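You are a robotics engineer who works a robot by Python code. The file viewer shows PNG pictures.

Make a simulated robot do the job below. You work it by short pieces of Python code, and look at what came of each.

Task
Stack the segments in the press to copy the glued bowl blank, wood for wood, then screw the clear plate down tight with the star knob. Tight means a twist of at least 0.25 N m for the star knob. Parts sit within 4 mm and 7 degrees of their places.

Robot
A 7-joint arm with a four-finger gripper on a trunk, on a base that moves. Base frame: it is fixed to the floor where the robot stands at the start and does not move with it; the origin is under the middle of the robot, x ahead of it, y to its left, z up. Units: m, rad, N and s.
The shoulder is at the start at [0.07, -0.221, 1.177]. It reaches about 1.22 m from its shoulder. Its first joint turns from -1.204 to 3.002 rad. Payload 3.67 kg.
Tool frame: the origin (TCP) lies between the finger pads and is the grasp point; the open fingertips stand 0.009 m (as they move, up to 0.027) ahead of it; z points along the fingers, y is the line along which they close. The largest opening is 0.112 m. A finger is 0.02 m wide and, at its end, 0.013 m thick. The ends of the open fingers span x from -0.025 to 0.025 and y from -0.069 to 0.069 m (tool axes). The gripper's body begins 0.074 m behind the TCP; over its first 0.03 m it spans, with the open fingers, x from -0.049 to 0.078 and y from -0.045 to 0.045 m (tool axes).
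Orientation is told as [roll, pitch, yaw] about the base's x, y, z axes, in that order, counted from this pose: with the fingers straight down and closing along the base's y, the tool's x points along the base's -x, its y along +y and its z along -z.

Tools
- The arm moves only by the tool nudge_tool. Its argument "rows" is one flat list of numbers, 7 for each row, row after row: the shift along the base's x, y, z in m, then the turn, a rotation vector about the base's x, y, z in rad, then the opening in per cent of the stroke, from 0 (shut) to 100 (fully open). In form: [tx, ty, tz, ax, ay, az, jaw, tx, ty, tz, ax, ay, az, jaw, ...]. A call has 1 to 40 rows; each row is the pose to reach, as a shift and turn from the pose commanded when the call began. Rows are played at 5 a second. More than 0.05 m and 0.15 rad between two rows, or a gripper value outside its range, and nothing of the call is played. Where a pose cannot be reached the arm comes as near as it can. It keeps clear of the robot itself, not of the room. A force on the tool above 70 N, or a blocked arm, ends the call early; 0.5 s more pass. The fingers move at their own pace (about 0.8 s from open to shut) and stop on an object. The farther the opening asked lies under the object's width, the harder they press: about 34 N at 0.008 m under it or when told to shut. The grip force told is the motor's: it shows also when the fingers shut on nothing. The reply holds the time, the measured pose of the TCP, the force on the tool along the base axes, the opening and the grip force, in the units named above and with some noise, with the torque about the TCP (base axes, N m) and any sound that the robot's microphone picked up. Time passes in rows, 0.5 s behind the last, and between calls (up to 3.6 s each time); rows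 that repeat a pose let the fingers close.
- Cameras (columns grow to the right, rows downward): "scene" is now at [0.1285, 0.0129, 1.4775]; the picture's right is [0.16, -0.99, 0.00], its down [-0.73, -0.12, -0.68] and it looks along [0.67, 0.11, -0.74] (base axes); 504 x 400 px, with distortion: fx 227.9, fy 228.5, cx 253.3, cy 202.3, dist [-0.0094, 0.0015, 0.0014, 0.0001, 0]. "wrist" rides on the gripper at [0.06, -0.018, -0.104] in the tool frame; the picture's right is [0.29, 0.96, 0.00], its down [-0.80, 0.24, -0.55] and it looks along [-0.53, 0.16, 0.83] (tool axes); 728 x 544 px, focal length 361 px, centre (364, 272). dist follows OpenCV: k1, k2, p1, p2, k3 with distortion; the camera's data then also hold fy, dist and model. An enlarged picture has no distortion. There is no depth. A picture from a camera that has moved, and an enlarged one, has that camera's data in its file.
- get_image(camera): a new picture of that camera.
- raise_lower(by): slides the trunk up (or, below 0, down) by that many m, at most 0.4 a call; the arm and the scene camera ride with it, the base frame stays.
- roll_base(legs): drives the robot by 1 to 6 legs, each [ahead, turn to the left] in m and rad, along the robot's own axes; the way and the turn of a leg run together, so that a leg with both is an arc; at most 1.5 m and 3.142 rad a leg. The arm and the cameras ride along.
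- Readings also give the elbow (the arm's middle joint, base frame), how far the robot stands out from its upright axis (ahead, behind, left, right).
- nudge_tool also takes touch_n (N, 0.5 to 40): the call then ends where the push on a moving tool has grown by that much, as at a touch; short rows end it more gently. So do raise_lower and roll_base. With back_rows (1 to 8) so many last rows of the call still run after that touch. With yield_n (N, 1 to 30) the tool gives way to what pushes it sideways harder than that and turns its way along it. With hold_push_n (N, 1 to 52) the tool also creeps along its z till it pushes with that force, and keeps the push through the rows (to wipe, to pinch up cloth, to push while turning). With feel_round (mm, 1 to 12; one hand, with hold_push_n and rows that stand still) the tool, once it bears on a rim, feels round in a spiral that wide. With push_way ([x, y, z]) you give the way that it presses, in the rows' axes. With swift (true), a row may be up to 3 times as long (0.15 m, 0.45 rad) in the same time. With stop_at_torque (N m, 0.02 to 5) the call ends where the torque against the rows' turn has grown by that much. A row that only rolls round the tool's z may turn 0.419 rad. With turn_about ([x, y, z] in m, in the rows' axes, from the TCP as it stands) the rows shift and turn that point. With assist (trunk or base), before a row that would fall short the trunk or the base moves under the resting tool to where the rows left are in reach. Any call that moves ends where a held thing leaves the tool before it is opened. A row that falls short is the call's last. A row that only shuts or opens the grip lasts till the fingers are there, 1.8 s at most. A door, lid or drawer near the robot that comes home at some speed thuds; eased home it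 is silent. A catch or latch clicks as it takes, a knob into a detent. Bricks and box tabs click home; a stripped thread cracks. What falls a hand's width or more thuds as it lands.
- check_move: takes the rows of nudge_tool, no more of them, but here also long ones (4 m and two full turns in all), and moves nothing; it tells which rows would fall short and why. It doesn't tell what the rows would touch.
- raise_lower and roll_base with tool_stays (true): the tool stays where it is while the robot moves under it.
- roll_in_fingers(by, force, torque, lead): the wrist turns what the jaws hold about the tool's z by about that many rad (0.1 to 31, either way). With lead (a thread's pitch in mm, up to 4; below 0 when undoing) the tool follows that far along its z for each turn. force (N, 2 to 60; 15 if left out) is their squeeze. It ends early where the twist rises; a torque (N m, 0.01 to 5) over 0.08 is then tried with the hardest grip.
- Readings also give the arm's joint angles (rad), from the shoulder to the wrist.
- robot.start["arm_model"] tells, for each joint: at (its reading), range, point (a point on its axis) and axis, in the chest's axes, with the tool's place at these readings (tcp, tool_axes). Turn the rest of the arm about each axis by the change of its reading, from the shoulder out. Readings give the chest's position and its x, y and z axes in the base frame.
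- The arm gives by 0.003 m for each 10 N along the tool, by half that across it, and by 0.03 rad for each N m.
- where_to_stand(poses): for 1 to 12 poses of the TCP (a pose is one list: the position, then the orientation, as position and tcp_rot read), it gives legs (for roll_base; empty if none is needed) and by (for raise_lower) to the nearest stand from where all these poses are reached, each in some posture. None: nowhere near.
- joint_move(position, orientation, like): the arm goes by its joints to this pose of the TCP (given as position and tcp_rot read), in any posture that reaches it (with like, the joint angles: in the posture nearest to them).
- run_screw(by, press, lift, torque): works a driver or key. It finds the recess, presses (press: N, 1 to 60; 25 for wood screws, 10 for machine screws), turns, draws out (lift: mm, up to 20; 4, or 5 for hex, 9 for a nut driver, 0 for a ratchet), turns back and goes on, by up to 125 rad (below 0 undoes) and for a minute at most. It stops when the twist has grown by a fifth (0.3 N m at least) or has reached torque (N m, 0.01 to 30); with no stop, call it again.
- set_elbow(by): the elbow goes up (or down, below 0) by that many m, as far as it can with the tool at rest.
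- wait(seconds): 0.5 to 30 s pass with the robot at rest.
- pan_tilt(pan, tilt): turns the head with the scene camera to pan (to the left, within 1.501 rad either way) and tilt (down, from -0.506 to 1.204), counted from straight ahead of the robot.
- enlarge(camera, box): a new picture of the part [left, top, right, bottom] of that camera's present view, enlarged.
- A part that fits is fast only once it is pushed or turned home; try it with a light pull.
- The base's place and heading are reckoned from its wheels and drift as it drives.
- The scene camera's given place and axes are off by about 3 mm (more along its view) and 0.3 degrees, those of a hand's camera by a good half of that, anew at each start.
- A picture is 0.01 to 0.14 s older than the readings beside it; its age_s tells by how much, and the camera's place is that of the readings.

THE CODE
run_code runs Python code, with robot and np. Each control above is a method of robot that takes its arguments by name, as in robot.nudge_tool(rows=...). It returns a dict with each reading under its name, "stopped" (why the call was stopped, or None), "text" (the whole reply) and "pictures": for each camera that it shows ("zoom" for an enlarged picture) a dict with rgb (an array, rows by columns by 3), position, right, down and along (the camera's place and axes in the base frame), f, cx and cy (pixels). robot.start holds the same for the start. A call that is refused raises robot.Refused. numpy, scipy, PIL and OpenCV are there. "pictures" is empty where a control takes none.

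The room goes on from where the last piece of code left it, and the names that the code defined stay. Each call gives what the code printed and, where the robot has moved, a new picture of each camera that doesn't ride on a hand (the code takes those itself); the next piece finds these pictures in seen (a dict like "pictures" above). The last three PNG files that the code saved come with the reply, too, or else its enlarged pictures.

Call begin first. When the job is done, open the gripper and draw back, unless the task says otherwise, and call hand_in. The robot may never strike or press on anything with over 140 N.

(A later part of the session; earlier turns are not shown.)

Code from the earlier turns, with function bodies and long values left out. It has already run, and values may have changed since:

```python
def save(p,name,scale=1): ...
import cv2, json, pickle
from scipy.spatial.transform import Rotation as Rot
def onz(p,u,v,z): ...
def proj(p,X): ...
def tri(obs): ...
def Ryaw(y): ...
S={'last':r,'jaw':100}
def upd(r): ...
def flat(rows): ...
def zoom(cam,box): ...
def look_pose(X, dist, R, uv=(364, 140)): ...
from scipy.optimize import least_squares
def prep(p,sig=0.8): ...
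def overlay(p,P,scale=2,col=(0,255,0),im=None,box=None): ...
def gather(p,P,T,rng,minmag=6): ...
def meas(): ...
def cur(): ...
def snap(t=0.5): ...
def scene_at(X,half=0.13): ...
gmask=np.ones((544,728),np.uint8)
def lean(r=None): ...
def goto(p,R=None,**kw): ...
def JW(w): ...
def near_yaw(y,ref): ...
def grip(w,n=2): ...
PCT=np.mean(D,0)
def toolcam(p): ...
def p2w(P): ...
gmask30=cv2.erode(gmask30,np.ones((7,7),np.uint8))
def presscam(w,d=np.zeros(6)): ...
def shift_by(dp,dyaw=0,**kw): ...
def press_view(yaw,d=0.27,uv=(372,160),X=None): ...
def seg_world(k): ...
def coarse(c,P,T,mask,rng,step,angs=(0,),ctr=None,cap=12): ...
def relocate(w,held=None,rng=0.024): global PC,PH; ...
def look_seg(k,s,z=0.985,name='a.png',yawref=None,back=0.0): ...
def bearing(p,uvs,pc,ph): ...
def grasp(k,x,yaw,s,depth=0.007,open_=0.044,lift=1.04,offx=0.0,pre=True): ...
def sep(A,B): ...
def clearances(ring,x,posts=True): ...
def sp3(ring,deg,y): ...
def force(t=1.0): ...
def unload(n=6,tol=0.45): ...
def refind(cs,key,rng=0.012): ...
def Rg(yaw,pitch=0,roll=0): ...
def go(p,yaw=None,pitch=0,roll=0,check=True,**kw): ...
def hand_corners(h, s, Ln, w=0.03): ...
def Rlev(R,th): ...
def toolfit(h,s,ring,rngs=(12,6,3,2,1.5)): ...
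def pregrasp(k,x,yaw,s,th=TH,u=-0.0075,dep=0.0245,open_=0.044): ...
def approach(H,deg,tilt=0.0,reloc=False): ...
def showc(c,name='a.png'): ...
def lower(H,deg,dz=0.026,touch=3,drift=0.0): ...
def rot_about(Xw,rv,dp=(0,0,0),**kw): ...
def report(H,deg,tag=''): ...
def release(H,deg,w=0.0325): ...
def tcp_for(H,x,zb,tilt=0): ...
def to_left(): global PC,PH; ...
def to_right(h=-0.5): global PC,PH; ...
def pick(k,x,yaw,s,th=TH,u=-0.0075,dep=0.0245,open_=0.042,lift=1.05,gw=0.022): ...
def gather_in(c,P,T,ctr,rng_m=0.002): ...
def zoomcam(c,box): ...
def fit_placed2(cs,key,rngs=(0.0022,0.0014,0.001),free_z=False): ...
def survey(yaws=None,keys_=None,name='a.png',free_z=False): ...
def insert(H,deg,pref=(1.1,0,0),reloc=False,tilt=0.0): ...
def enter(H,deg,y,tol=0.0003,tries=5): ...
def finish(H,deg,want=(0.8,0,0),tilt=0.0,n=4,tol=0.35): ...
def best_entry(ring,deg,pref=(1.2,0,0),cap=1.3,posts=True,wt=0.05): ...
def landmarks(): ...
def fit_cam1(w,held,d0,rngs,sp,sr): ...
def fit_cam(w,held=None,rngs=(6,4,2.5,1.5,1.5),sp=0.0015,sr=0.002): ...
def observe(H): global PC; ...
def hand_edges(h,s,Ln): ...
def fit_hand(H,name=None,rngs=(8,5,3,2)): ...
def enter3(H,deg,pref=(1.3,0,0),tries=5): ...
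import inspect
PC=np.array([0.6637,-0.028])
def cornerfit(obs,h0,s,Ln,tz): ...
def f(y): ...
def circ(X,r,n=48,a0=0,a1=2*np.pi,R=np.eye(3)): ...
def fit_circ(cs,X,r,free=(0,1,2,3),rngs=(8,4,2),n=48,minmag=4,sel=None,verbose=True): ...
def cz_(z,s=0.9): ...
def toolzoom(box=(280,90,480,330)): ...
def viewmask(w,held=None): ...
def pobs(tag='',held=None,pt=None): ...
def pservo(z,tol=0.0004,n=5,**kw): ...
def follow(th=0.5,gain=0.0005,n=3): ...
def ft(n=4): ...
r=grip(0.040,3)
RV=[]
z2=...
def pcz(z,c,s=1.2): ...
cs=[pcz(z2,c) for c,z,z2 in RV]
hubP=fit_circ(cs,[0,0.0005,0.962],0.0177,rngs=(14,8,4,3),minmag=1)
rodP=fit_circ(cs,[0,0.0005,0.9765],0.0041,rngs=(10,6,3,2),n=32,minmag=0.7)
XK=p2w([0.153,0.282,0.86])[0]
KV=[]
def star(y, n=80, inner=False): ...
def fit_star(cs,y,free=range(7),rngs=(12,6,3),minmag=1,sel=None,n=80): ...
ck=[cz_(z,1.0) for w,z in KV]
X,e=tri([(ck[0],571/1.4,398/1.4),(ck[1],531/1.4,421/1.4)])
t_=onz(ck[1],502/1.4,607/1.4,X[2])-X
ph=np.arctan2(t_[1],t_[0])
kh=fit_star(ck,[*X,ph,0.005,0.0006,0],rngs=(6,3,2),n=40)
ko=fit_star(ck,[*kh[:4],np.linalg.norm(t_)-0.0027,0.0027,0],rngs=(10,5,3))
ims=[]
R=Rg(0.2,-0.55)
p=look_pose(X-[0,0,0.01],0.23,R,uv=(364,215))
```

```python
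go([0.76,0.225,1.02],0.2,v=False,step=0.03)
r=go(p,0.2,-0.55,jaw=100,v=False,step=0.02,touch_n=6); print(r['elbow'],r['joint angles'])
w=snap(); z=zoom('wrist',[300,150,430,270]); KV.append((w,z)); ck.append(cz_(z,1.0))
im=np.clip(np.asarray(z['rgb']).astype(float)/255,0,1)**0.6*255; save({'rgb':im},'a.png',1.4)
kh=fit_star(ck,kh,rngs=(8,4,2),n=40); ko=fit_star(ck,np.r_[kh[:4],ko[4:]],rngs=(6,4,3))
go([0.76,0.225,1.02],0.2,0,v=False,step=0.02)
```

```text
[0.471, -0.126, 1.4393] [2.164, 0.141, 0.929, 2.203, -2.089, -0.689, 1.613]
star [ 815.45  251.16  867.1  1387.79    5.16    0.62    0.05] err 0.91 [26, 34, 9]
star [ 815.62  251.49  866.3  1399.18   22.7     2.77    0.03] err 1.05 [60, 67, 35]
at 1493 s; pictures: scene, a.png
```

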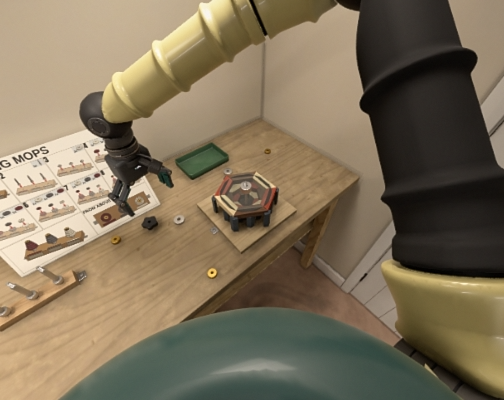

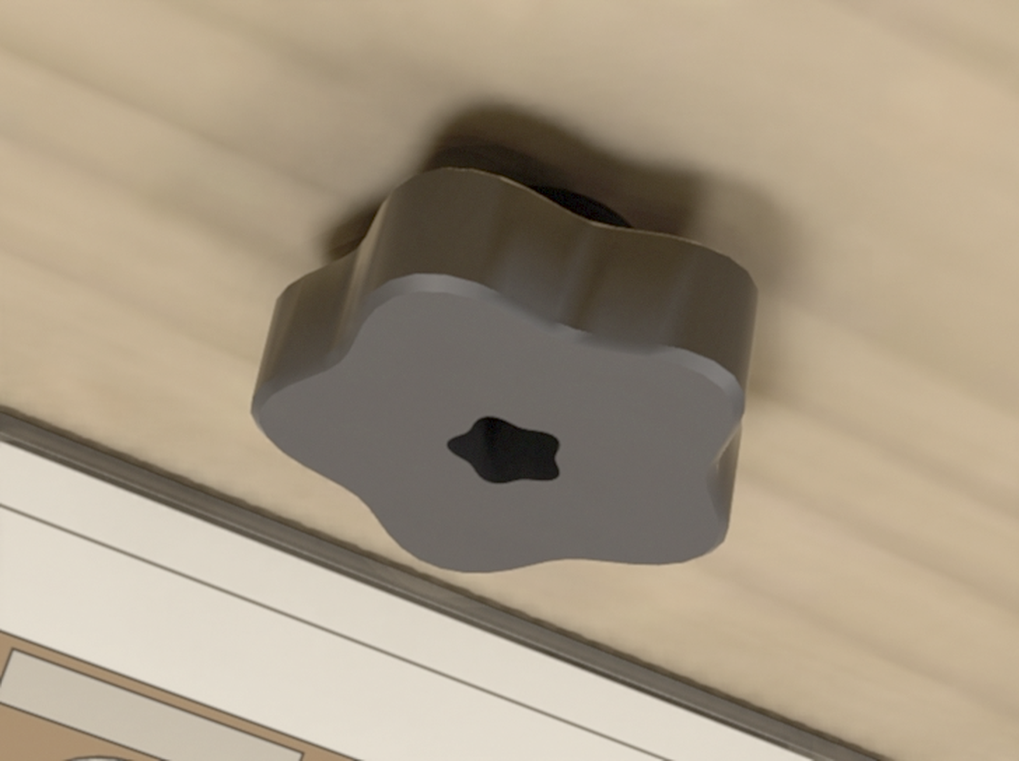

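```python
YK=ko[3]-np.pi/2; print(YK)
go([ko[0],ko[1],0.97],YK,jaw=JW(0.062),v=False,step=0.02)
r=go([ko[0],ko[1],0.905],YK,v=False,step=0.008,touch_n=4,hold=1)
t=toolzoom((280,90,480,300)); d0=meas()[0][2]-0.8655-0.0005; print(meas()[0],d0)
ti=fit_star([t],[0,0,d0,np.pi/2,*kh[4:]],free=(0,1,3,4,5),rngs=(16,8,4,2),n=40)
to=fit_star([t],[*ti[:4],*ko[4:]],free=(0,1,3,4,5,6),rngs=(12,6,3))
im=overlay(t,star(to)[0],1.4); save({'rgb':overlay(t,star(ti,40)[0],1.4,im=im)},'a.png')
```

```text
-0.17161912854238937
[0.8151 0.2507 0.9076] 0.041599999999999915
star [  -0.75    0.28   41.6  1566.47    5.43    0.62    0.05] err 0.17 [40]
star [  -0.84    0.31   41.6  1563.07   22.49    2.78    0.1 ] err 0.57 [63]
at 1498 s; pictures: scene, a.png
```

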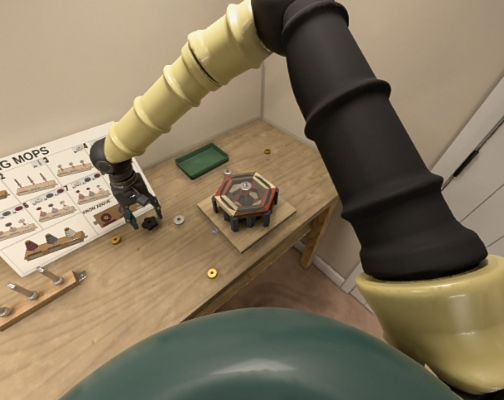

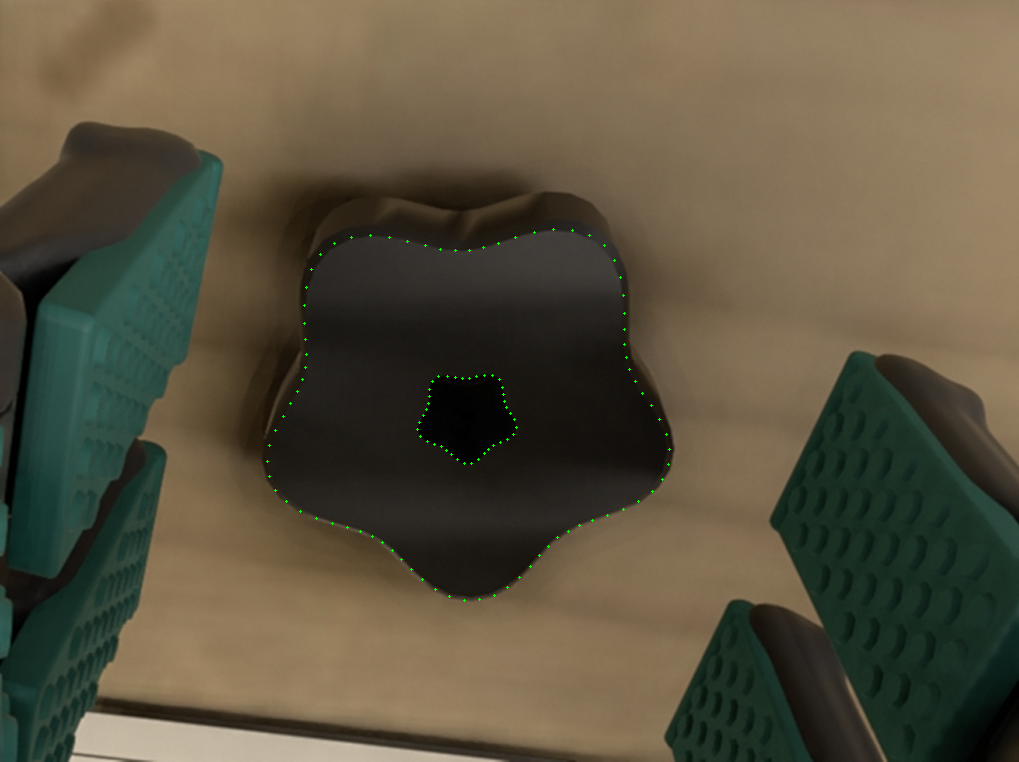

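```python
pc,Rc=cur(); pt=pc+Rc@[-0.0012,0.0011,0]; zoff=meas()[0][2]-pc[2]
goto([pt[0],pt[1],0.8745-zoff*0.5],Rc,jaw=JW(0.057),step=0.004,touch_n=3,v=False,hold=1)
t=toolzoom((280,120,480,330)); d0=meas()[0][2]-0.8655-0.0005; print(meas()[0],d0)
ti=fit_star([t],[0.0005,-0.001,d0,np.pi/2,*ti[4:]],free=(0,1,3,4,5),rngs=(16,8,4,2),n=40)
r=grip(0.034); print(r['gripper_width'],r['grip_force'],r['position'],force()); ZG=meas()[0][2]
pc,Rc=cur(); goto(pc+[0,0,0.03],Rc,step=0.004,v=False); print(force(),S['last']['gripper_width'])
t=toolzoom((280,120,480,330)); d0=ZG-0.8655-0.0005
ti=fit_star([t],[*ti[:2],d0,*ti[3:]],free=(0,1,3,4,5),rngs=(16,8,4,2),n=40)
to=fit_star([t],[*ti[:4],*to[4:]],free=(0,1,3,4),rngs=(8,5,3))
im=overlay(t,star(to)[0],1.4); save({'rgb':overlay(t,star(ti,40)[0],1.4,im=im)},'a.png')
```

```text
[0.8166 0.2526 0.8742] 0.00819999999999993
star [   1.12   -0.78    8.2  1568.83    5.41    0.62    0.05] err 0.18 [40]
0.0436 29.0 [0.8167, 0.2525, 0.8741] [-0.35  0.06  0.31]
[-0.22 -0.08 -0.53] 0.0436
star [   1.09    0.35    8.1  1577.79    5.44    0.63    0.05] err 0.23 [40]
star [   1.05    0.53    8.1  1578.04   22.53    2.78    0.1 ] err 0.82 [65]
at 1506 s; pictures: scene, a.png
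```

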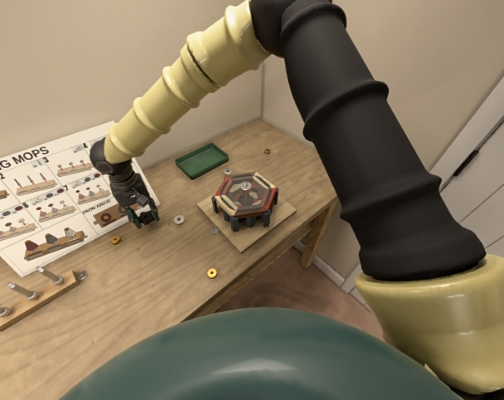

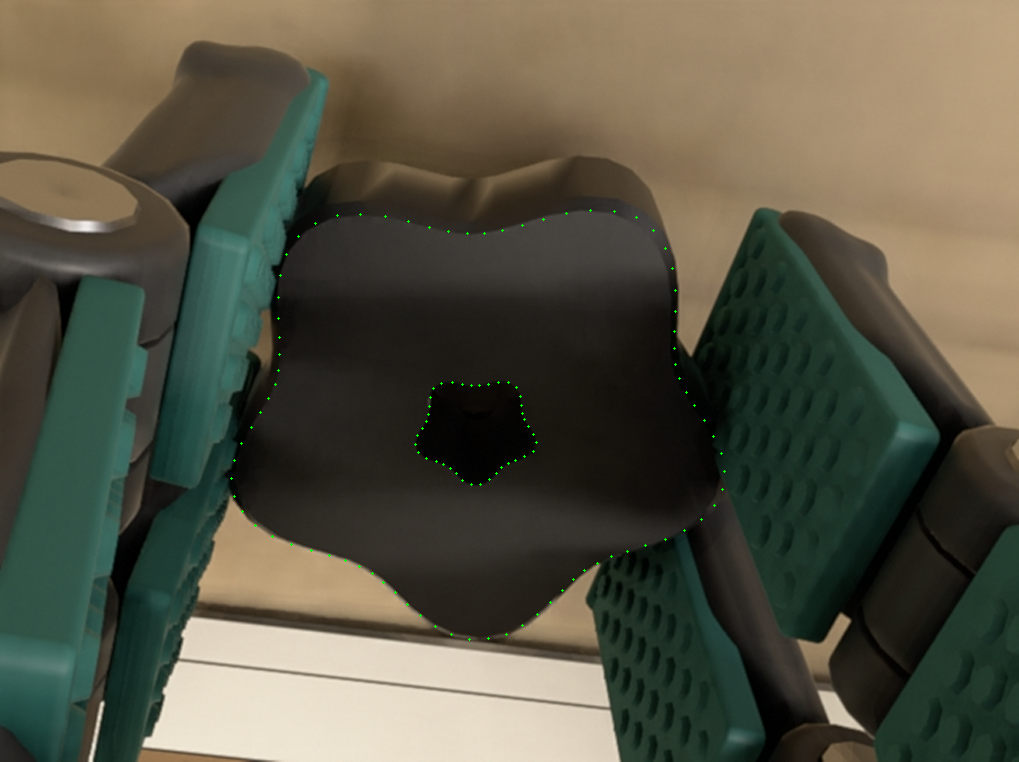

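```python
KT=np.array([0.0011,0.00035,0.0081]); KB=KT+[0,0,0.0243]
KP=np.vstack([circ(KT,0.026,16)[0],circ(KT+[0,0,0.017],0.026,16)[0]])
def viewmask(w,held=None):
    m=(gmask30 if w['w']<0.065 else gmask).copy()
    if 0.031<w['w']<0.065:
        k=int((w['w']-0.030)*1000*2.3)*2+5; m=cv2.erode(m,np.ones((k//2|1,k),np.uint8))
    if held is not None:
        uv=proj(toolcam(w),held); mm=np.ones_like(m); cv2.fillConvexPoly(mm,cv2.convexHull(uv.astype(np.int32)),0); m&=cv2.erode(mm,np.ones((9,9),np.uint8))
    return m
pc,Rc=cur(); goto([pc[0]-0.01,pc[1],1.06],Rc,step=0.012,v=False)
go([0.70,0.10,1.08],1.2,step=0.02,v=False)
r=go([PC[0],PC[1],1.07],2.8,step=0.02,v=False,hold=2); print(r['elbow'],r['joint angles'],lean())
print([j['range'] for j in robot.start['arm_model']['joints']] if 'joints' in robot.start['arm_model'] else robot.start['arm_model'])
ROD=np.array([-0.0001,0.0,0.9778])
X,c=pobs('high',held=KP,pt=KB); showc(c)
```

```text
[0.2784, -0.3281, 1.3317] [1.997, 0.719, 1.321, 2.04, -1.274, -1.463, -2.063] 0.0004
{'at': [2.08794, -0.14434, 1.74254, 1.68843, 2.08829, 1.59104, -1.25751], 'range': [[-1.15192, 2.96706], [-0.40143, 2.56563], [-2.56563, 2.56563], [0.03491, 2.51327], [-2.86234, 2.86234], [-2.00713, 2.00713], [-3.00197, 3.00197]], 'point': [[0.0698, -0.1361, 0.0001], [0.0698, -0.2215, 0.0001], [0.204, -0.199, 0.0764], [0.5095, -0.111, 0.2574], [0.4927, 0.0445, 0.2787], [0.3924, 0.3551, 0.2854], [0.3924, 0.3551, 0.2304]], 'axis': [[0.0, -1.0, 0.0], [0.4945, 0.0, -0.8692], [0.8602, 0.1438, 0.4893], [-0.4658, -0.1692, 0.8686], [-0.3071, 0.9514, 0.0206], [-0.9516, -0.3072, -0.0006], [0.0005, 0.0004, -1.0]], 'slides': [False, False, False, False, False, False, False], 'tcp': [0.3925, 0.3552, 0.0639], 'tool_axes': [[-1.0, 0.001, -0.0005], [0.001, 1.0, 0.0004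], [0.0005, 0.0004, -1.0]]}
high xy mm [-0.02 -1.02] z 1.0391 axis [ 0.0036 -0.0014] err 0.28 n 90 F [-0.46, 0.0, -0.68] T [-0.01, -0.02, 0.03] tcp z 1.0714
at 1516 s; pictures: scene, a.png
```

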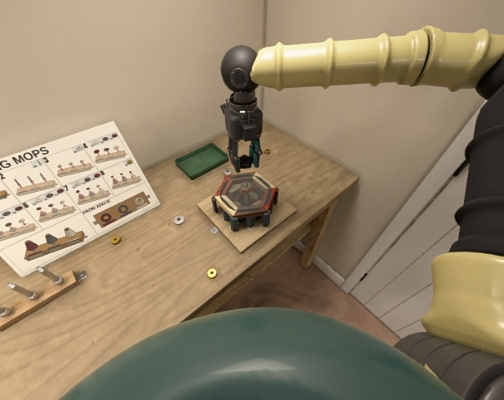

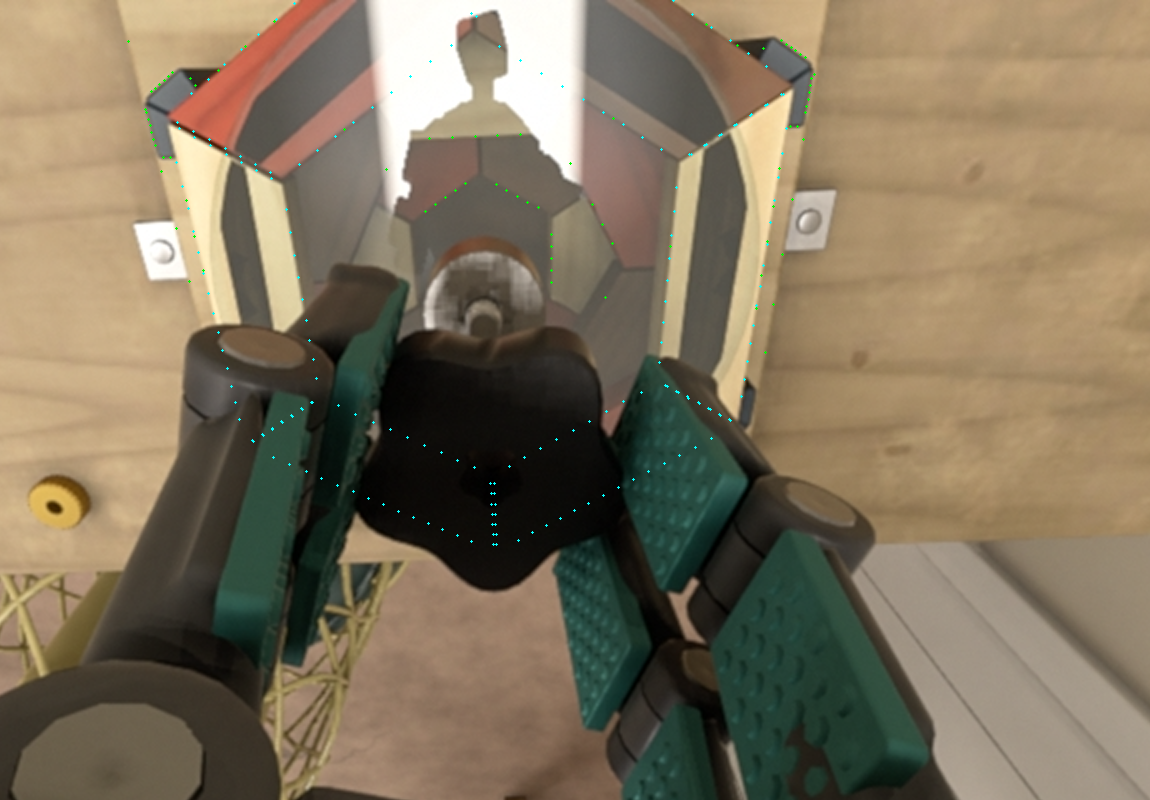

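```python
r=upd(robot.set_elbow(by=0.17)); print(r['stopped'],r['elbow'],r['position'],r['joint angles']); S['cmd']=None
goto([PC[0],PC[1]+0.0005,1.025],Rg(2.8),step=0.006,v=False,hold=1,touch_n=5)
p0=cur()[0].copy()
for yw in (2.8,1.3,-0.3,-1.8,2.8):
    r=go(p0,yw,v=False,hold=2); X,c=pobs('yaw %.1f'%yw,held=KP,pt=KB); print('     tcp',r['position'],'q7',r['joint angles'][6],'elbow',r['elbow'],'pt',(c['pt'][:2]*1000).round(2))
showc(c)
```

```text
None [0.2747, -0.23, 1.5024] [0.6587, -0.0332, 1.0713] [2.426, 0.517, 0.784, 2.04, -0.979, -1.072, -2.257]
yaw 2.8 xy mm [ 2.65 -0.14] z 0.9927 axis [-0.0065 -0.002 ] err 0.42 n 86 F [-0.16, -0.21, -0.64] T [0.04, 0.0, 0.0] tcp z 1.0251
     tcp [0.6626, -0.0325, 1.025] q7 -2.231 elbow [0.2971, -0.2297, 1.4877] pt [1.84 0.61]
yaw 1.3 xy mm [ 1.95 -0.27] z 0.9926 axis [0.0003 0.0088] err 0.29 n 82 F [0.1, 0.11, -0.11] T [0.0, 0.01, 0.0] tcp z 1.0253
     tcp [0.6625, -0.0326, 1.0253] q7 -0.981 elbow [0.3164, -0.1275, 1.5685] pt [2.45 0.42]
yaw -0.3 xy mm [2.03 0.34] z 0.9926 axis [0.0027 0.0018] err 0.29 n 89 F [0.37, -0.16, -0.65] T [-0.03, -0.05, 0.0] tcp z 1.0251
     tcp [0.6623, -0.0327, 1.0252] q7 0.105 elbow [0.358, 0.0309, 1.6149] pt [ 2.79 -0.37]
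yaw -1.8 xy mm [2.43 0.55] z 0.9925 axis [ 0.0011 -0.0066] err 0.41 n 90 F [0.11, 0.12, -0.36] T [-0.05, 0.0, -0.02] tcp z 1.0252
     tcp [0.6627, -0.0319, 1.0251] q7 1.3 elbow [0.3836, 0.1114, 1.6119] pt [ 1.72 -0.23]
yaw 2.8 xy mm [ 2.31 -0.35] z 0.9928 axis [-0.0029 -0.001 ] err 0.42 n 84 F [-0.01, 0.19, -0.35] T [0.01, 0.01, -0.01] tcp z 1.0233
     tcp [0.6616, -0.0313, 1.0234] q7 -2.175 elbow [0.2939, -0.2592, 1.4547] pt [1.38 0.37]
at 1543 s; pictures: scene, a.png
```

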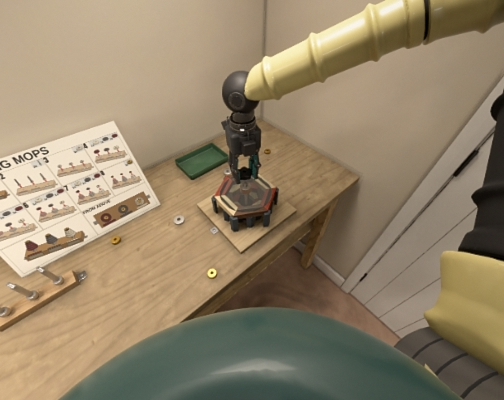

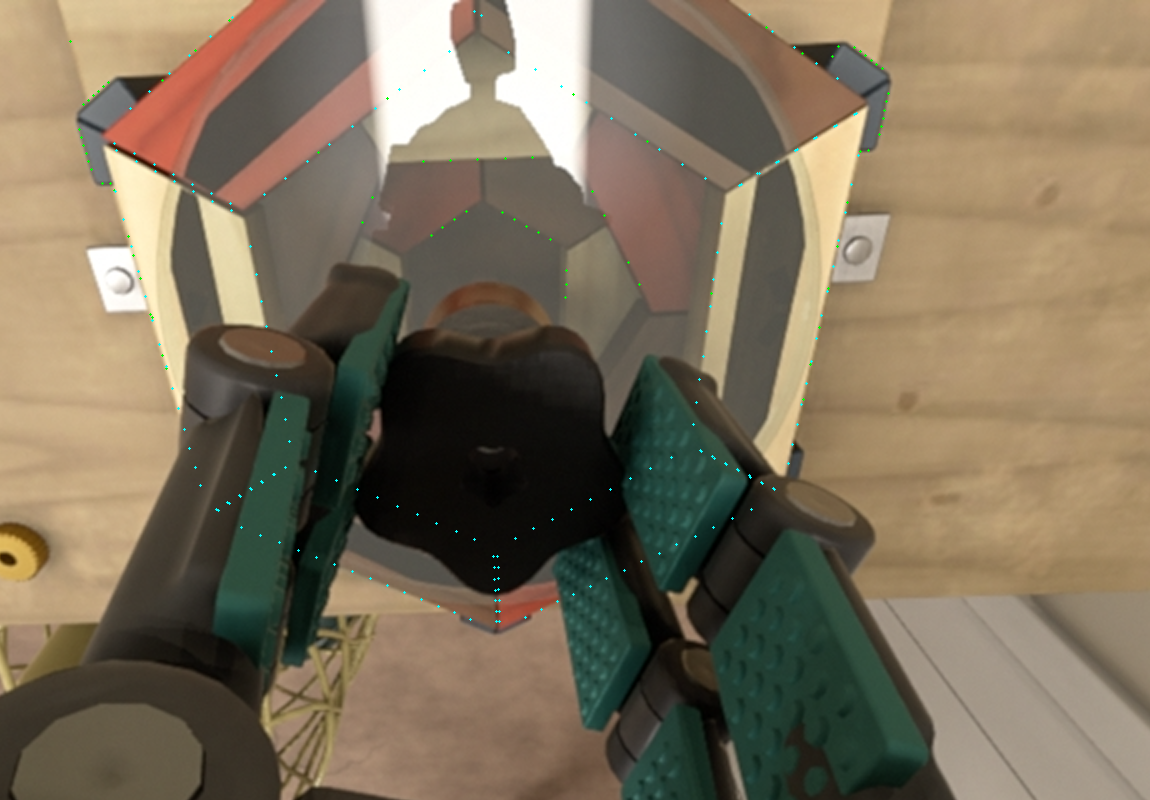

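```python
K=dict(held=KP,pt=KB)
X,c=pservo(0.9805,tol=0.00035,n=7,**K)
r=shift_by([0,0,-0.010],step=0.0006,touch_n=2.5,ok=True); X,c=pobs('touch',**K); print(r['text'])
showc(c); save(scene_at(np.r_[PC,0.98],0.05),'b.png',2)
```

```text
servo xy mm [ 2.33 -0.4 ] z 0.9928 axis [-0.0032 -0.001 ] err 0.42 n 85 F [0.11, 0.15, -0.43] T [-0.02, -0.01, -0.01] tcp z 1.0233
 servo xy mm [ 0.46 -0.93] z 0.9809 axis [-0.0046 -0.0006] err 0.43 n 78 F [0.09, 0.05, -1.01] T [0.02, -0.04, -0.02] tcp z 1.0121
 servo xy mm [0.5  0.07] z 0.9806 axis [-0.0055 -0.0009] err 0.39 n 80 F [0.26, -0.33, -0.28] T [0.03, -0.01, 0.0] tcp z 1.0126
 servo xy mm [-0.38  0.4 ] z 0.9802 axis [-0.0044 -0.0023] err 0.43 n 82 F [0.26, 0.13, -0.44] T [0.05, 0.0, 0.02] tcp z 1.0111
 servo xy mm [0.22 0.67] z 0.9808 axis [-0.0031 -0.0013] err 0.46 n 81 F [-0.41, 0.05, -0.28] T [-0.02, 0.0, 0.01] tcp z 1.0124
 servo xy mm [-0.5  -0.64] z 0.9804 axis [-0.0035 -0.0006] err 0.47 n 81 F [-0.34, -0.07, -0.34] T [-0.02, -0.02, 0.04] tcp z 1.0118
 servo xy mm [-0.5 -0.6] z 0.9804 axis [-0.0033 -0.0005] err 0.46 n 80 F [0.44, 0.37, -0.61] T [-0.02, 0.01, -0.04] tcp z 1.0118
t 1553.3 p [ 0.6592 -0.0295  1.0054] rot [-0.001  0.001  2.807] F [1.1, -0.1, -0.5] T [-0.02, -0.01, -0.02] w 0.0436 g 28.7 stop: stopped in row 11: the force on the tool changed by as much as was asked; the commanded pose now lies on the row's line, as far along as the tool got
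touch xy mm [0.09 0.48] z 0.9746 axis [-0.0031 -0.0004] err 0.48 n 79 F [-0.12, 0.12, -1.02] T [-0.01, 0.01, -0.03] tcp z 1.0054
t: 1553.3
position: [0.6592, -0.0295, 1.0054]
tcp_rot: [-0.001, 0.001, 2.807]
force: [1.1, -0.1, -0.5]
ft_torque: [-0.02, -0.01, -0.02]
gripper_width: 0.0436
grip_force: 28.7
joint angles: [2.279, 0.55, 0.836, 2.061, -1.134, -1.063, -2.159]
elbow: [0.3009, -0.2606, 1.4475]
joints allow a turn about the tool's z of: [4.887, -0.873]
trunk travel left (down, up): [-0.617, 0.223]
robot x, y, heading: [0.1577, 0.3628, -0.526]
stands out: [0.712, 0.28, 0.3, 0.564]
chest position: [0.1609, 0.3623, 1.1697]
chest axes: [[0.8651, -0.5016, -0.0002], [0.5016, 0.8651, 0.0003], [0.0, -0.0004, 1.0]]
head pan, tilt: [-0.199, 0.852]
stops so far: 2
stopped in row 11: the force on the tool changed by as much as was asked; the commanded pose now lies on the row's line, as far along as the tool got
at 1554 s; pictures: scene, a.png, b.png
```

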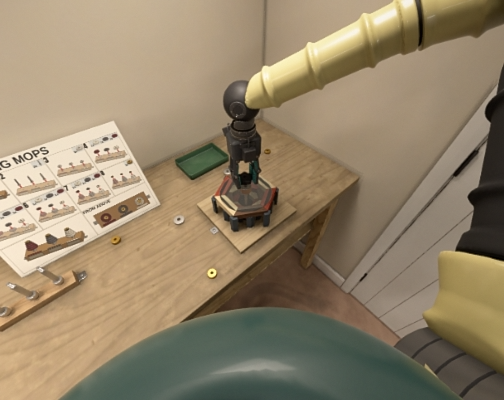

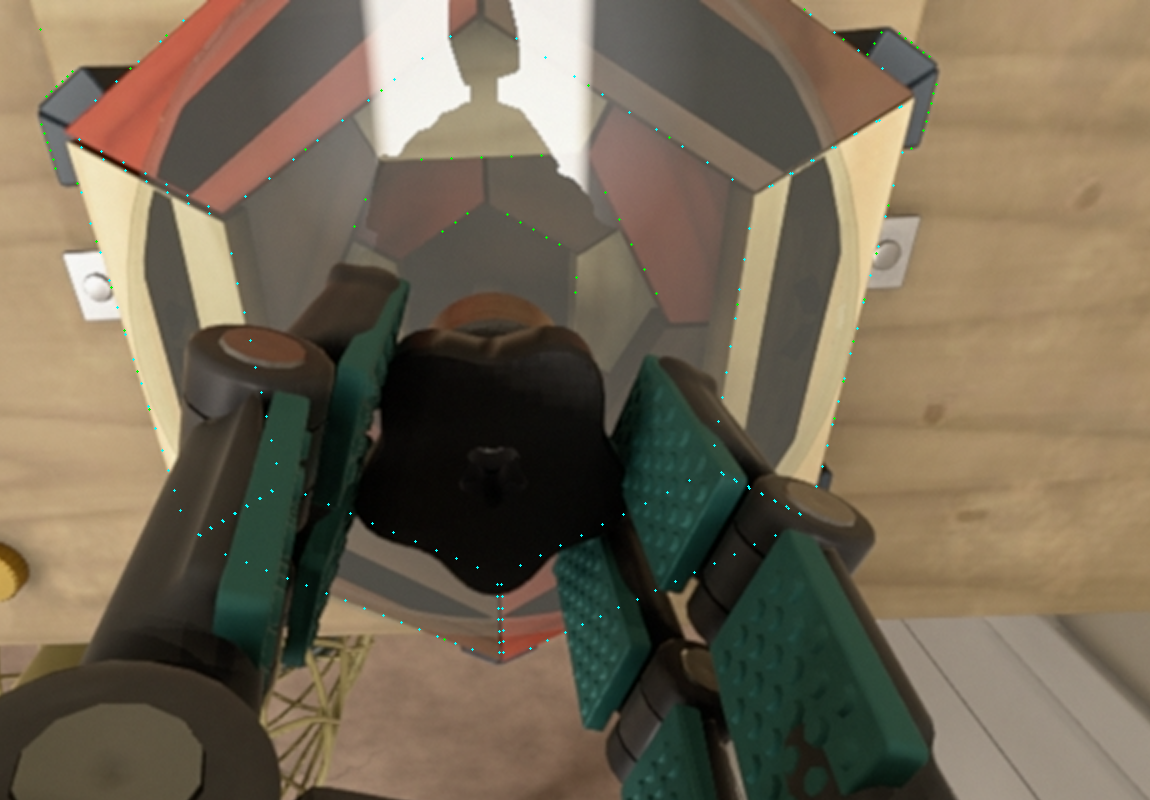

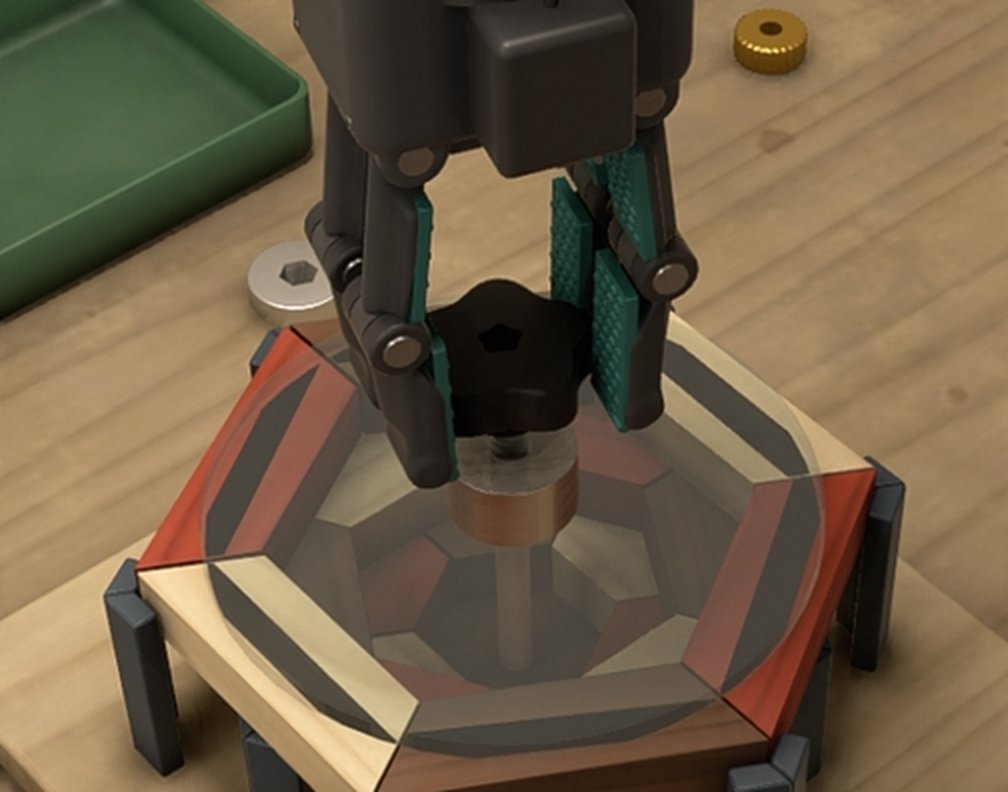

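```python
for i in range(5):
    r=shift_by([0,0,-0.004],step=0.0005,touch_n=3.0,ok=True); X,c=pobs('touch',**K)
    F=force(); print(F)
    if F[2]>0.8: break
    follow()
save(scene_at(np.r_[PC,0.98],0.05),'b.png',2)
```

```text
touch xy mm [0.42 0.54] z 0.9706 axis [-0.0063 -0.0018] err 0.45 n 80 F [-1.09, -0.18, -0.12] T [-0.02, 0.04, 0.01] tcp z 1.002
[-1.15 -0.7  -0.2 ]
t 1561.8 p [ 0.6589 -0.0313  0.9991] rot [-0.001  0.001  2.807] F [0.0, -0.2, 0.3] T [0.0, -0.04, 0.0] w 0.0436 g 28.3 stop: stopped in row 9: the force on the tool changed by as much as was asked; the commanded pose now lies on the row's line, as far along as the tool got
touch xy mm [-0.65  0.1 ] z 0.9680 axis [ 0.0005 -0.0011] err 0.41 n 75 F [1.85, 0.02, 0.66] T [0.02, -0.12, 0.02] tcp z 0.9991
[ 2.53 -0.44  0.9 ]
at 1563 s; pictures: scene, b.png
```

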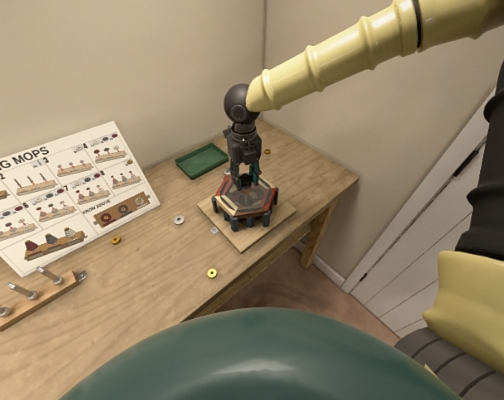

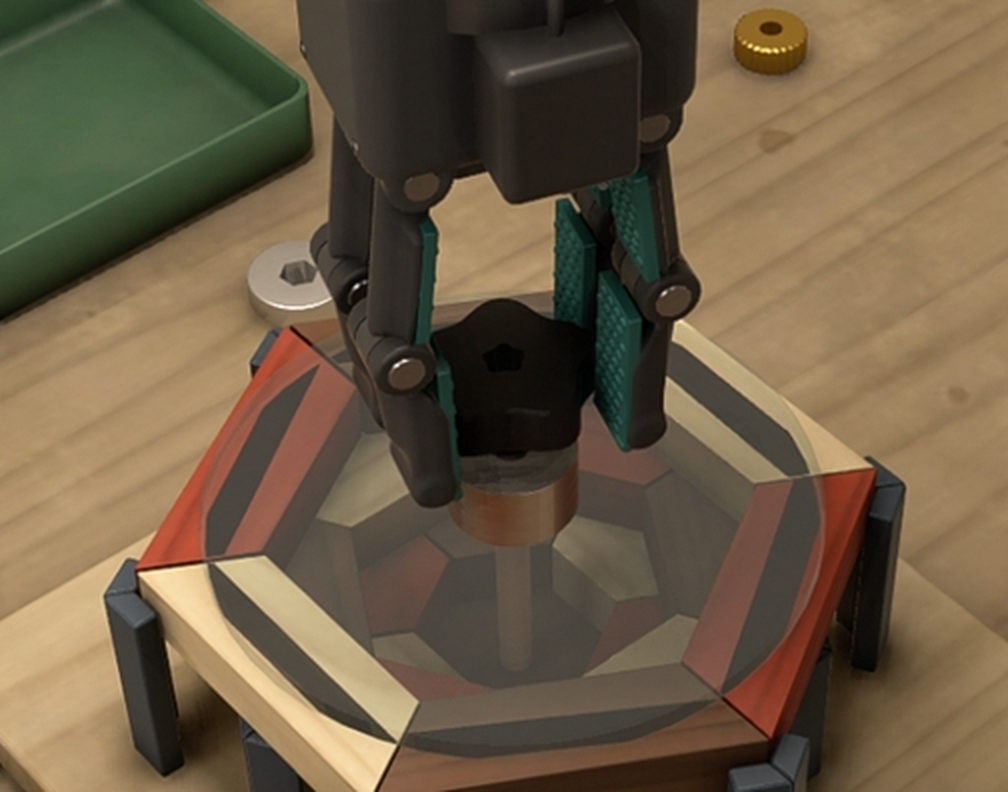

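```python
def follow2(th=0.8,n=4):
    for i in range(n):
        F=force(0.8)
        if np.linalg.norm(F[:2])<th: break
        pc,Rc=cur(); goto(pc+np.r_[F[:2]/5000,0],Rc,v=False)
    return F
print(follow2())
for i in range(3):
    r=shift_by([0,0,-0.003],step=0.0004,touch_n=4.0,ok=True); X,c=pobs('touch',**K)
    F=force(); print(F)
    if F[2]>2: break
    follow2()
print(S['last']['text'])
```

```text
[-0.41 -0.13 -0.54]
t 1567.7 p [ 0.66   -0.032   0.9989] rot [-0.001  0.001  2.807] F [-2.0, -0.5, 1.0] T [0.0, 0.04, 0.0] w 0.0436 g 28.9 stop: stopped in row 3: the force on the tool changed by as much as was asked; the commanded pose now lies on the row's line, as far along as the tool got
touch xy mm [-0.24  0.26] z 0.9680 axis [-0.0036 -0.0015] err 0.48 n 75 F [-1.06, -0.36, 0.29] T [0.01, 0.0, -0.01] tcp z 0.9989
[-2.02 -0.21  0.68]
t 1574.2 p [ 0.6597 -0.0322  0.9989] rot [-0.001  0.001  2.807] F [1.4, 0.5, 0.6] T [-0.01, -0.07, -0.04] w 0.0436 g 28.3 stop: stopped in row 7: the force on the tool changed by as much as was asked; the commanded pose now lies on the row's line, as far along as the tool got
touch xy mm [-0.53 -0.15] z 0.9680 axis [-0.0018 -0.0003] err 0.43 n 75 F [0.6, 0.25, 0.97] T [0.04, -0.05, 0.01] tcp z 0.9989
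[0.8  0.4  1.09]
t 1579.8 p [ 0.6597 -0.031   1.0005] rot [ 0.001 -0.001  2.807] F [-2.0, -0.7, -0.3] T [0.0, 0.04, 0.02] w 0.0436 g 28.4 stop: stopped in row 3: the force on the tool changed by as much as was asked; the commanded pose now lies on the row's line, as far along as the tool got
touch xy mm [-0.18  0.43] z 0.9680 axis [-0.0056 -0.0018] err 0.48 n 75 F [-1.99, -1.72, 0.32] T [-0.01, 0.08, -0.03] tcp z 1.0006
[-2.55 -1.14  0.71]
t: 1583.3
position: [0.6596, -0.0313, 1.0005]
tcp_rot: [-0.001, 0.001, 2.807]
force: [0.4, -0.8, 1.1]
mean force: [-0.23, 0.05, 0.78]
ft_torque: [0.01, -0.05, -0.02]
gripper_width: 0.0436
grip_force: 28.4
joint angles: [2.276, 0.546, 0.826, 2.063, -1.141, -1.049, -2.157]
elbow: [0.3022, -0.2607, 1.4482]
trunk travel left (down, up): [-0.618, 0.222]
robot x, y, heading: [0.1577, 0.3628, -0.526]
stands out: [0.712, 0.28, 0.3, 0.563]
chest position: [0.1608, 0.3623, 1.1697]
chest axes: [[0.8651, -0.5016, -0.0001], [0.5016, 0.8651, 0.0003], [0.0, -0.0004, 1.0]]
head pan, tilt: [-0.199, 0.852]
stops so far: 2
at 1583 s; pictures: scene
```

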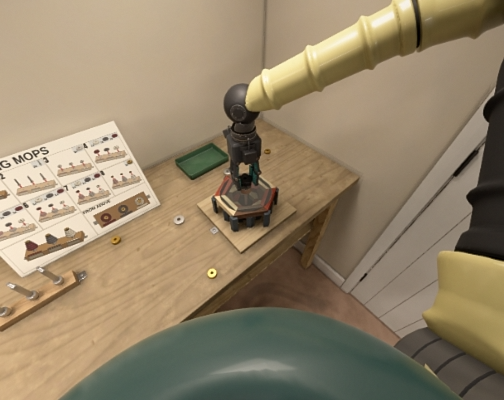

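```python
def roll(a,step=0.14,push=3,tq=0.15,hold=1,dz=0.0):
    # a>0: clockwise seen from above (about the tool's z)
    pc,Rc=cur(); zt=Rc[:,2]; n=int(np.ceil(abs(a)/step)); rows=[list(zt*dz*(k/n))+list(zt*a*k/n)+[S['jaw']] for k in range(1,n+1)]; rows+=[rows[-1]]*hold
    kw={}
    if push: kw['hold_push_n']=push
    if tq: kw['stop_at_torque']=tq
    y0=S['yaw']; r=upd(robot.nudge_tool(rows=flat(rows),**kw))
    if r['stopped'] or push: S['cmd']=None
    else: S['cmd']=(pc+zt*dz,Rot.from_rotvec(zt*a).as_matrix()@Rc)
    ym=r['tcp_rot'][2]; cand=ym+2*np.pi*np.arange(-2,3); cand=cand[(cand>min(y0,y0-a)-0.1)&(cand<max(y0,y0-a)+0.1)]; S['yaw']=cand[0]
    print('roll %.2f -> yaw %.3f'%(a,S['yaw']),r['position'],r['tcp_rot'][:2],'F',r['force'],'T',r['ft_torque'],'w',r['gripper_width'],'q7',r['joint angles'][6],'elbow',r['elbow'],'|',r['stopped'],[l for l in r['text'].split('\n') if 'sound' in l or 'hear' in l])
    return r
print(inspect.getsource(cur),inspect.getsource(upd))
r=roll(2*np.pi/5*1.5); X,c=pobs('turned',**K); print(r['text'])
r=roll(2*np.pi/5*1.5); X,c=pobs('turned',**K)
```

```text
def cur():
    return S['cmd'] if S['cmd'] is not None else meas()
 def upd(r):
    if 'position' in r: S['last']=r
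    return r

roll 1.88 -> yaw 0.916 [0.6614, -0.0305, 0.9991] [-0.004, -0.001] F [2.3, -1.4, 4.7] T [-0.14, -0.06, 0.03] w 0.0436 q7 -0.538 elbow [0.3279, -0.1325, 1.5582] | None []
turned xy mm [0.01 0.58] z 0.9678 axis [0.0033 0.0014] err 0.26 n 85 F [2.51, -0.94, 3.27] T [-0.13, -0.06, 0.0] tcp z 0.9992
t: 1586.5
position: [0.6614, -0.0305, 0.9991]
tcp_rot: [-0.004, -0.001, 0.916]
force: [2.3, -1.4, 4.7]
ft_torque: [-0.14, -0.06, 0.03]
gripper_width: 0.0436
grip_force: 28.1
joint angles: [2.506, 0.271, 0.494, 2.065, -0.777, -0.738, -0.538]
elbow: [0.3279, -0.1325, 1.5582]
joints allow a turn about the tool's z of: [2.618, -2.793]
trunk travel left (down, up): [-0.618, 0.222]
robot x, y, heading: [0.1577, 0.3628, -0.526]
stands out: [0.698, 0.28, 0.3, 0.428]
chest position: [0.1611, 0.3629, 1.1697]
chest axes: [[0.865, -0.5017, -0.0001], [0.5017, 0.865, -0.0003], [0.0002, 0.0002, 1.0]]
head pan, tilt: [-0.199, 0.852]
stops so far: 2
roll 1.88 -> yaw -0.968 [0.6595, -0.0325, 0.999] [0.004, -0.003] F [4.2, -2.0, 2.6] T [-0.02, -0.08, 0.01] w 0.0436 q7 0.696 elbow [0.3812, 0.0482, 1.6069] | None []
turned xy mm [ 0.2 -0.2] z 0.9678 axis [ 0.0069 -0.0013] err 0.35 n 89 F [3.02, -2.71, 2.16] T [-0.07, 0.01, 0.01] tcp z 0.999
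at 1591 s; pictures: scene
```

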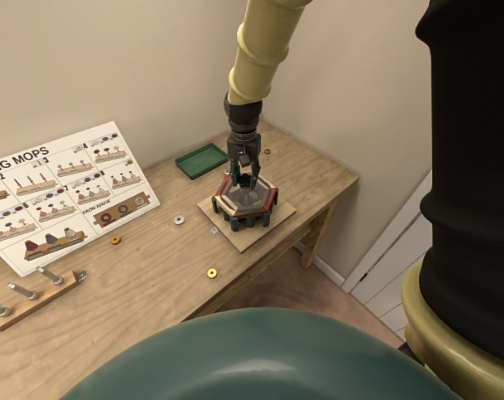

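```python
print(follow2())
r=roll(2*np.pi/5,push=4); X,c=pobs('turned',**K); print(follow2())
r=shift_by([0,0,0.003],step=0.0004,touch_n=7.0,ok=True); X,c=pobs('pull',**K); print(force())
r=shift_by([0,0,-0.004],step=0.0004,touch_n=4.0,ok=True); X,c=pobs('back',**K); print(force())
```

```text
[-0.51 -0.43  3.41]
roll 1.26 -> yaw -1.905 [0.6594, -0.0328, 0.9989] [0.002, 0.006] F [0.5, 0.3, -0.8] T [0.02, -0.01, -0.01] w 0.0436 q7 1.272 elbow [0.4099, 0.1293, 1.5991] | stopped in row 9: the arm was blocked (upper arm on the robot's body); the commanded pose is now the measured one []
turned xy mm [ 0.06 -0.56] z 0.9676 axis [0.005  0.0045] err 0.36 n 77 F [-0.24, -0.27, -0.62] T [-0.01, 0.01, 0.02] tcp z 0.9989
[-0.19  0.2  -0.23]
t: 1600.5
position: [0.6602, -0.0321, 1.0029]
tcp_rot: [0.001, 0.005, -1.907]
force: [0.1, -0.6, 0.5]
ft_torque: [-0.01, -0.02, -0.01]
gripper_width: 0.0436
grip_force: 28.3
joint angles: [2.665, -0.213, 0.129, 2.063, 0.241, -0.588, 1.391]
elbow: [0.393, 0.1032, 1.6028]
joints allow a turn about the tool's z of: [0.175, -5.585]
the upper arm leant on something, up to 34 N
trunk travel left (down, up): [-0.617, 0.223]
robot x, y, heading: [0.1577, 0.3628, -0.526]
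stands out: [0.686, 0.28, 0.3, 0.301]
chest position: [0.1609, 0.3625, 1.1692]
chest axes: [[0.8651, -0.5016, -0.0001], [0.5016, 0.8651, 0.0002], [0.0, -0.0002, 1.0]]
head pan, tilt: [-0.199, 0.852]
hardest press of base, trunk or arm so far: 48 N
stops so far: 3
Traceback (most recent call last):
  File "code147", line 4, in <module>
    r=shift_by([0,0,0.003],step=0.0004,touch_n=7.0,ok=True); X,c=pobs('pull',**K); print(force())
  File "code38", line 6, in shift_by
    return goto(pc+Rot.from_rotvec([0,0,PH]).apply(dp),Rot.from_rotvec([0,0,dyaw]).as_matrix()@Rc,v=False,**kw)
  File "code30", line 26, in goto
    if 'leant' in r['text']: print(r['text']); raise Stop('leant')
                                               ^^^^^^^^^^^^^^^^^^^
Stop: leant
at 1600 s; hardest press of base, trunk or arm so far: 48 N; pictures: scene
```

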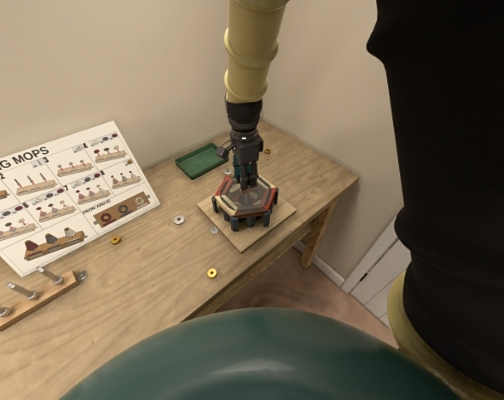

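```python
S['cmd']=None
r=upd(robot.wait(seconds=0.5)); print(r['text'])
```

```text
t: 1601.0
position: [0.6603, -0.0322, 1.0029]
tcp_rot: [0.001, 0.005, -1.907]
force: [0.1, 0.4, -0.5]
mean force: [0.34, -0.42, -0.36]
ft_torque: [-0.02, -0.02, 0.0]
gripper_width: 0.0436
grip_force: 28.8
joint angles: [2.665, -0.213, 0.129, 2.063, 0.241, -0.588, 1.391]
elbow: [0.393, 0.1032, 1.6028]
trunk travel left (down, up): [-0.617, 0.223]
robot x, y, heading: [0.1577, 0.3628, -0.526]
stands out: [0.686, 0.28, 0.3, 0.301]
chest position: [0.1609, 0.3624, 1.1692]
chest axes: [[0.8651, -0.5016, -0.0002], [0.5016, 0.8651, 0.0002], [0.0001, -0.0002, 1.0]]
head pan, tilt: [-0.199, 0.852]
hardest press of base, trunk or arm so far: 48 N
stops so far: 3
at 1601 s; hardest press of base, trunk or arm so far: 48 N; pictures: scene
```

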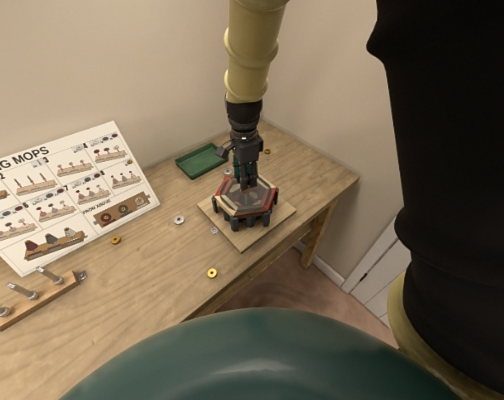

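```python
X,c=pobs('after pull',**K)
t=toolzoom((280,120,480,330))
ti2=fit_star([t],ti,free=(0,1,2,3),rngs=(8,4,2),n=40,minmag=0.3); to2=fit_star([t],to,free=(0,1,2,3),rngs=(8,5,3))
im=overlay(t,star(to)[0],1.4); save({'rgb':overlay(t,star(ti,40)[0],1.4,im=im)},'a.png')
```

```text
after pull xy mm [ 0.21 -0.37] z 0.9703 axis [0.0048 0.0038] err 0.41 n 80 F [0.15, 0.13, -0.41] T [0.03, 0.0, 0.0] tcp z 1.0028
star [   3.11    0.07    4.84 1573.81    5.44    0.63    0.05] err 0.29 [38]
star [   2.74    0.06    4.95 1580.89   22.53    2.78    0.1 ] err 0.87 [67]
at 1602 s; hardest press of base, trunk or arm so far: 48 N; pictures: scene, a.png
```

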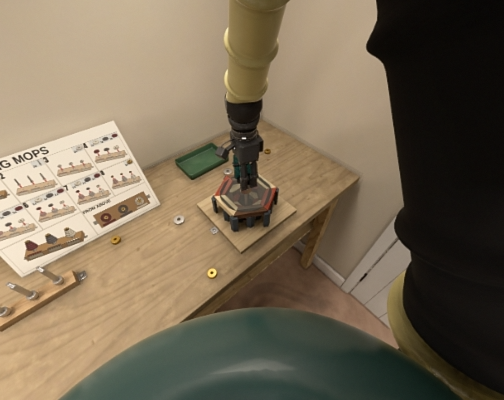

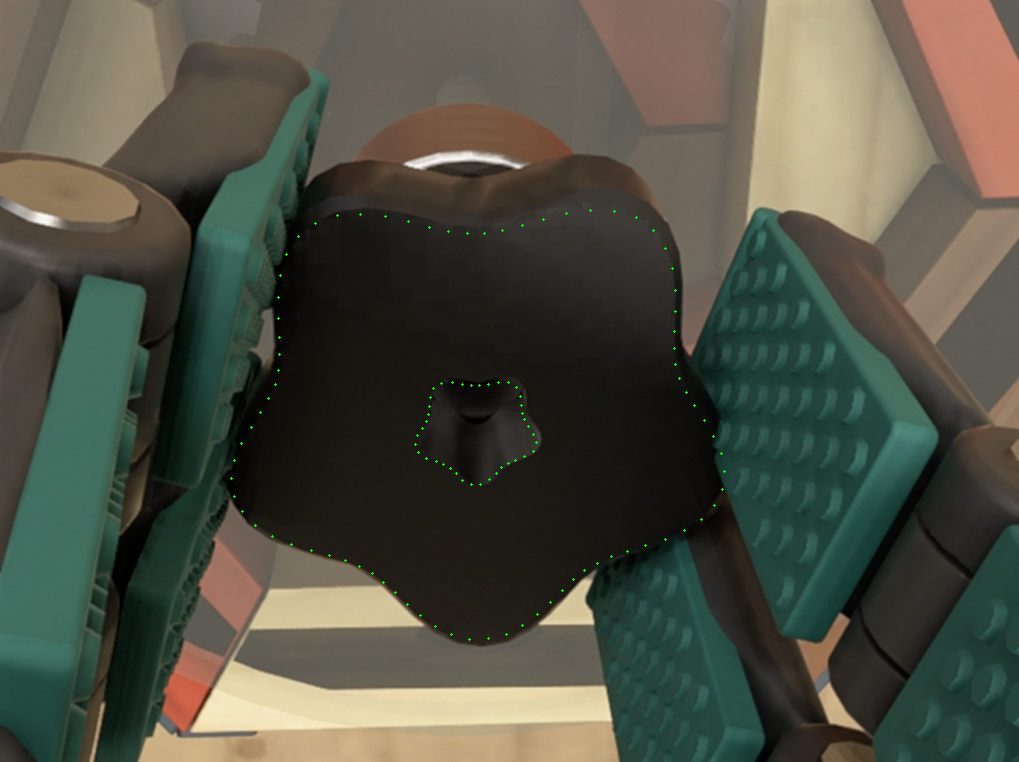

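```python
r=shift_by([0,0,-0.0045],step=0.0005,touch_n=2.5,ok=True); X,c=pobs('back',**K); print(follow2(),S['last']['elbow'])
r=grip(0.062,3); print(r['gripper_width'],force())
p0=cur()[0].copy(); y0=S['yaw']=near_yaw(S['last']['tcp_rot'][2],-1.9)
for k in (1,2,3,4):
    r=go(p0,y0+k*2*np.pi/5,v=False,hold=1); print(S['yaw'],r['position'],r['force'],r['elbow'],r['joint angles'])
t=toolzoom((280,120,480,330)); save(t,'a.png',1.4)
save(scene_at(np.r_[PC,0.98],0.05),'b.png',2)
```

```text
t 1604.0 p [ 0.6604 -0.0339  0.9993] rot [ 0.     0.003 -1.907] F [-1.9, -0.3, 0.1] T [-0.02, 0.06, 0.04] w 0.0436 g 28.1 stop: stopped in row 7: the force on the tool changed by as much as was asked; the commanded pose now lies on the row's line, as far along as the tool got
back xy mm [ 0.25 -0.5 ] z 0.9681 axis [0.0019 0.0026] err 0.49 n 80 F [-2.57, -1.01, -0.51] T [-0.01, 0.03, -0.01] tcp z 0.9993
[ 0.01  0.03 -0.34] [0.3964, 0.1008, 1.6023]
0.0616 [-0.01 -0.04 -0.03]
-0.6503629385640828 [0.6596, -0.0324, 1.0003] [0.2, 0.5, 0.0] [0.3639, -0.0119, 1.5994] [2.613, 0.021, 0.29, 2.059, -0.286, -0.599, 0.606]
0.6062741228718345 [0.6599, -0.0337, 1.0002] [-0.1, -0.5, -0.3] [0.332, -0.1299, 1.5608] [2.512, 0.262, 0.483, 2.059, -0.754, -0.742, -0.251]
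1.8629111843077517 [0.6596, -0.0328, 1.0003] [0.4, -0.9, -0.6] [0.3101, -0.2168, 1.4985] [2.382, 0.449, 0.684, 2.063, -1.026, -0.925, -1.293]
3.119548245743669 [0.6595, -0.0328, 0.9983] [0.0, -0.8, -1.1] [0.2994, -0.2712, 1.432] [2.246, 0.571, 0.864, 2.063, -1.173, -1.08, -2.452]
at 1620 s; hardest press of base, trunk or arm so far: 48 N; pictures: scene, a.png, b.png
```

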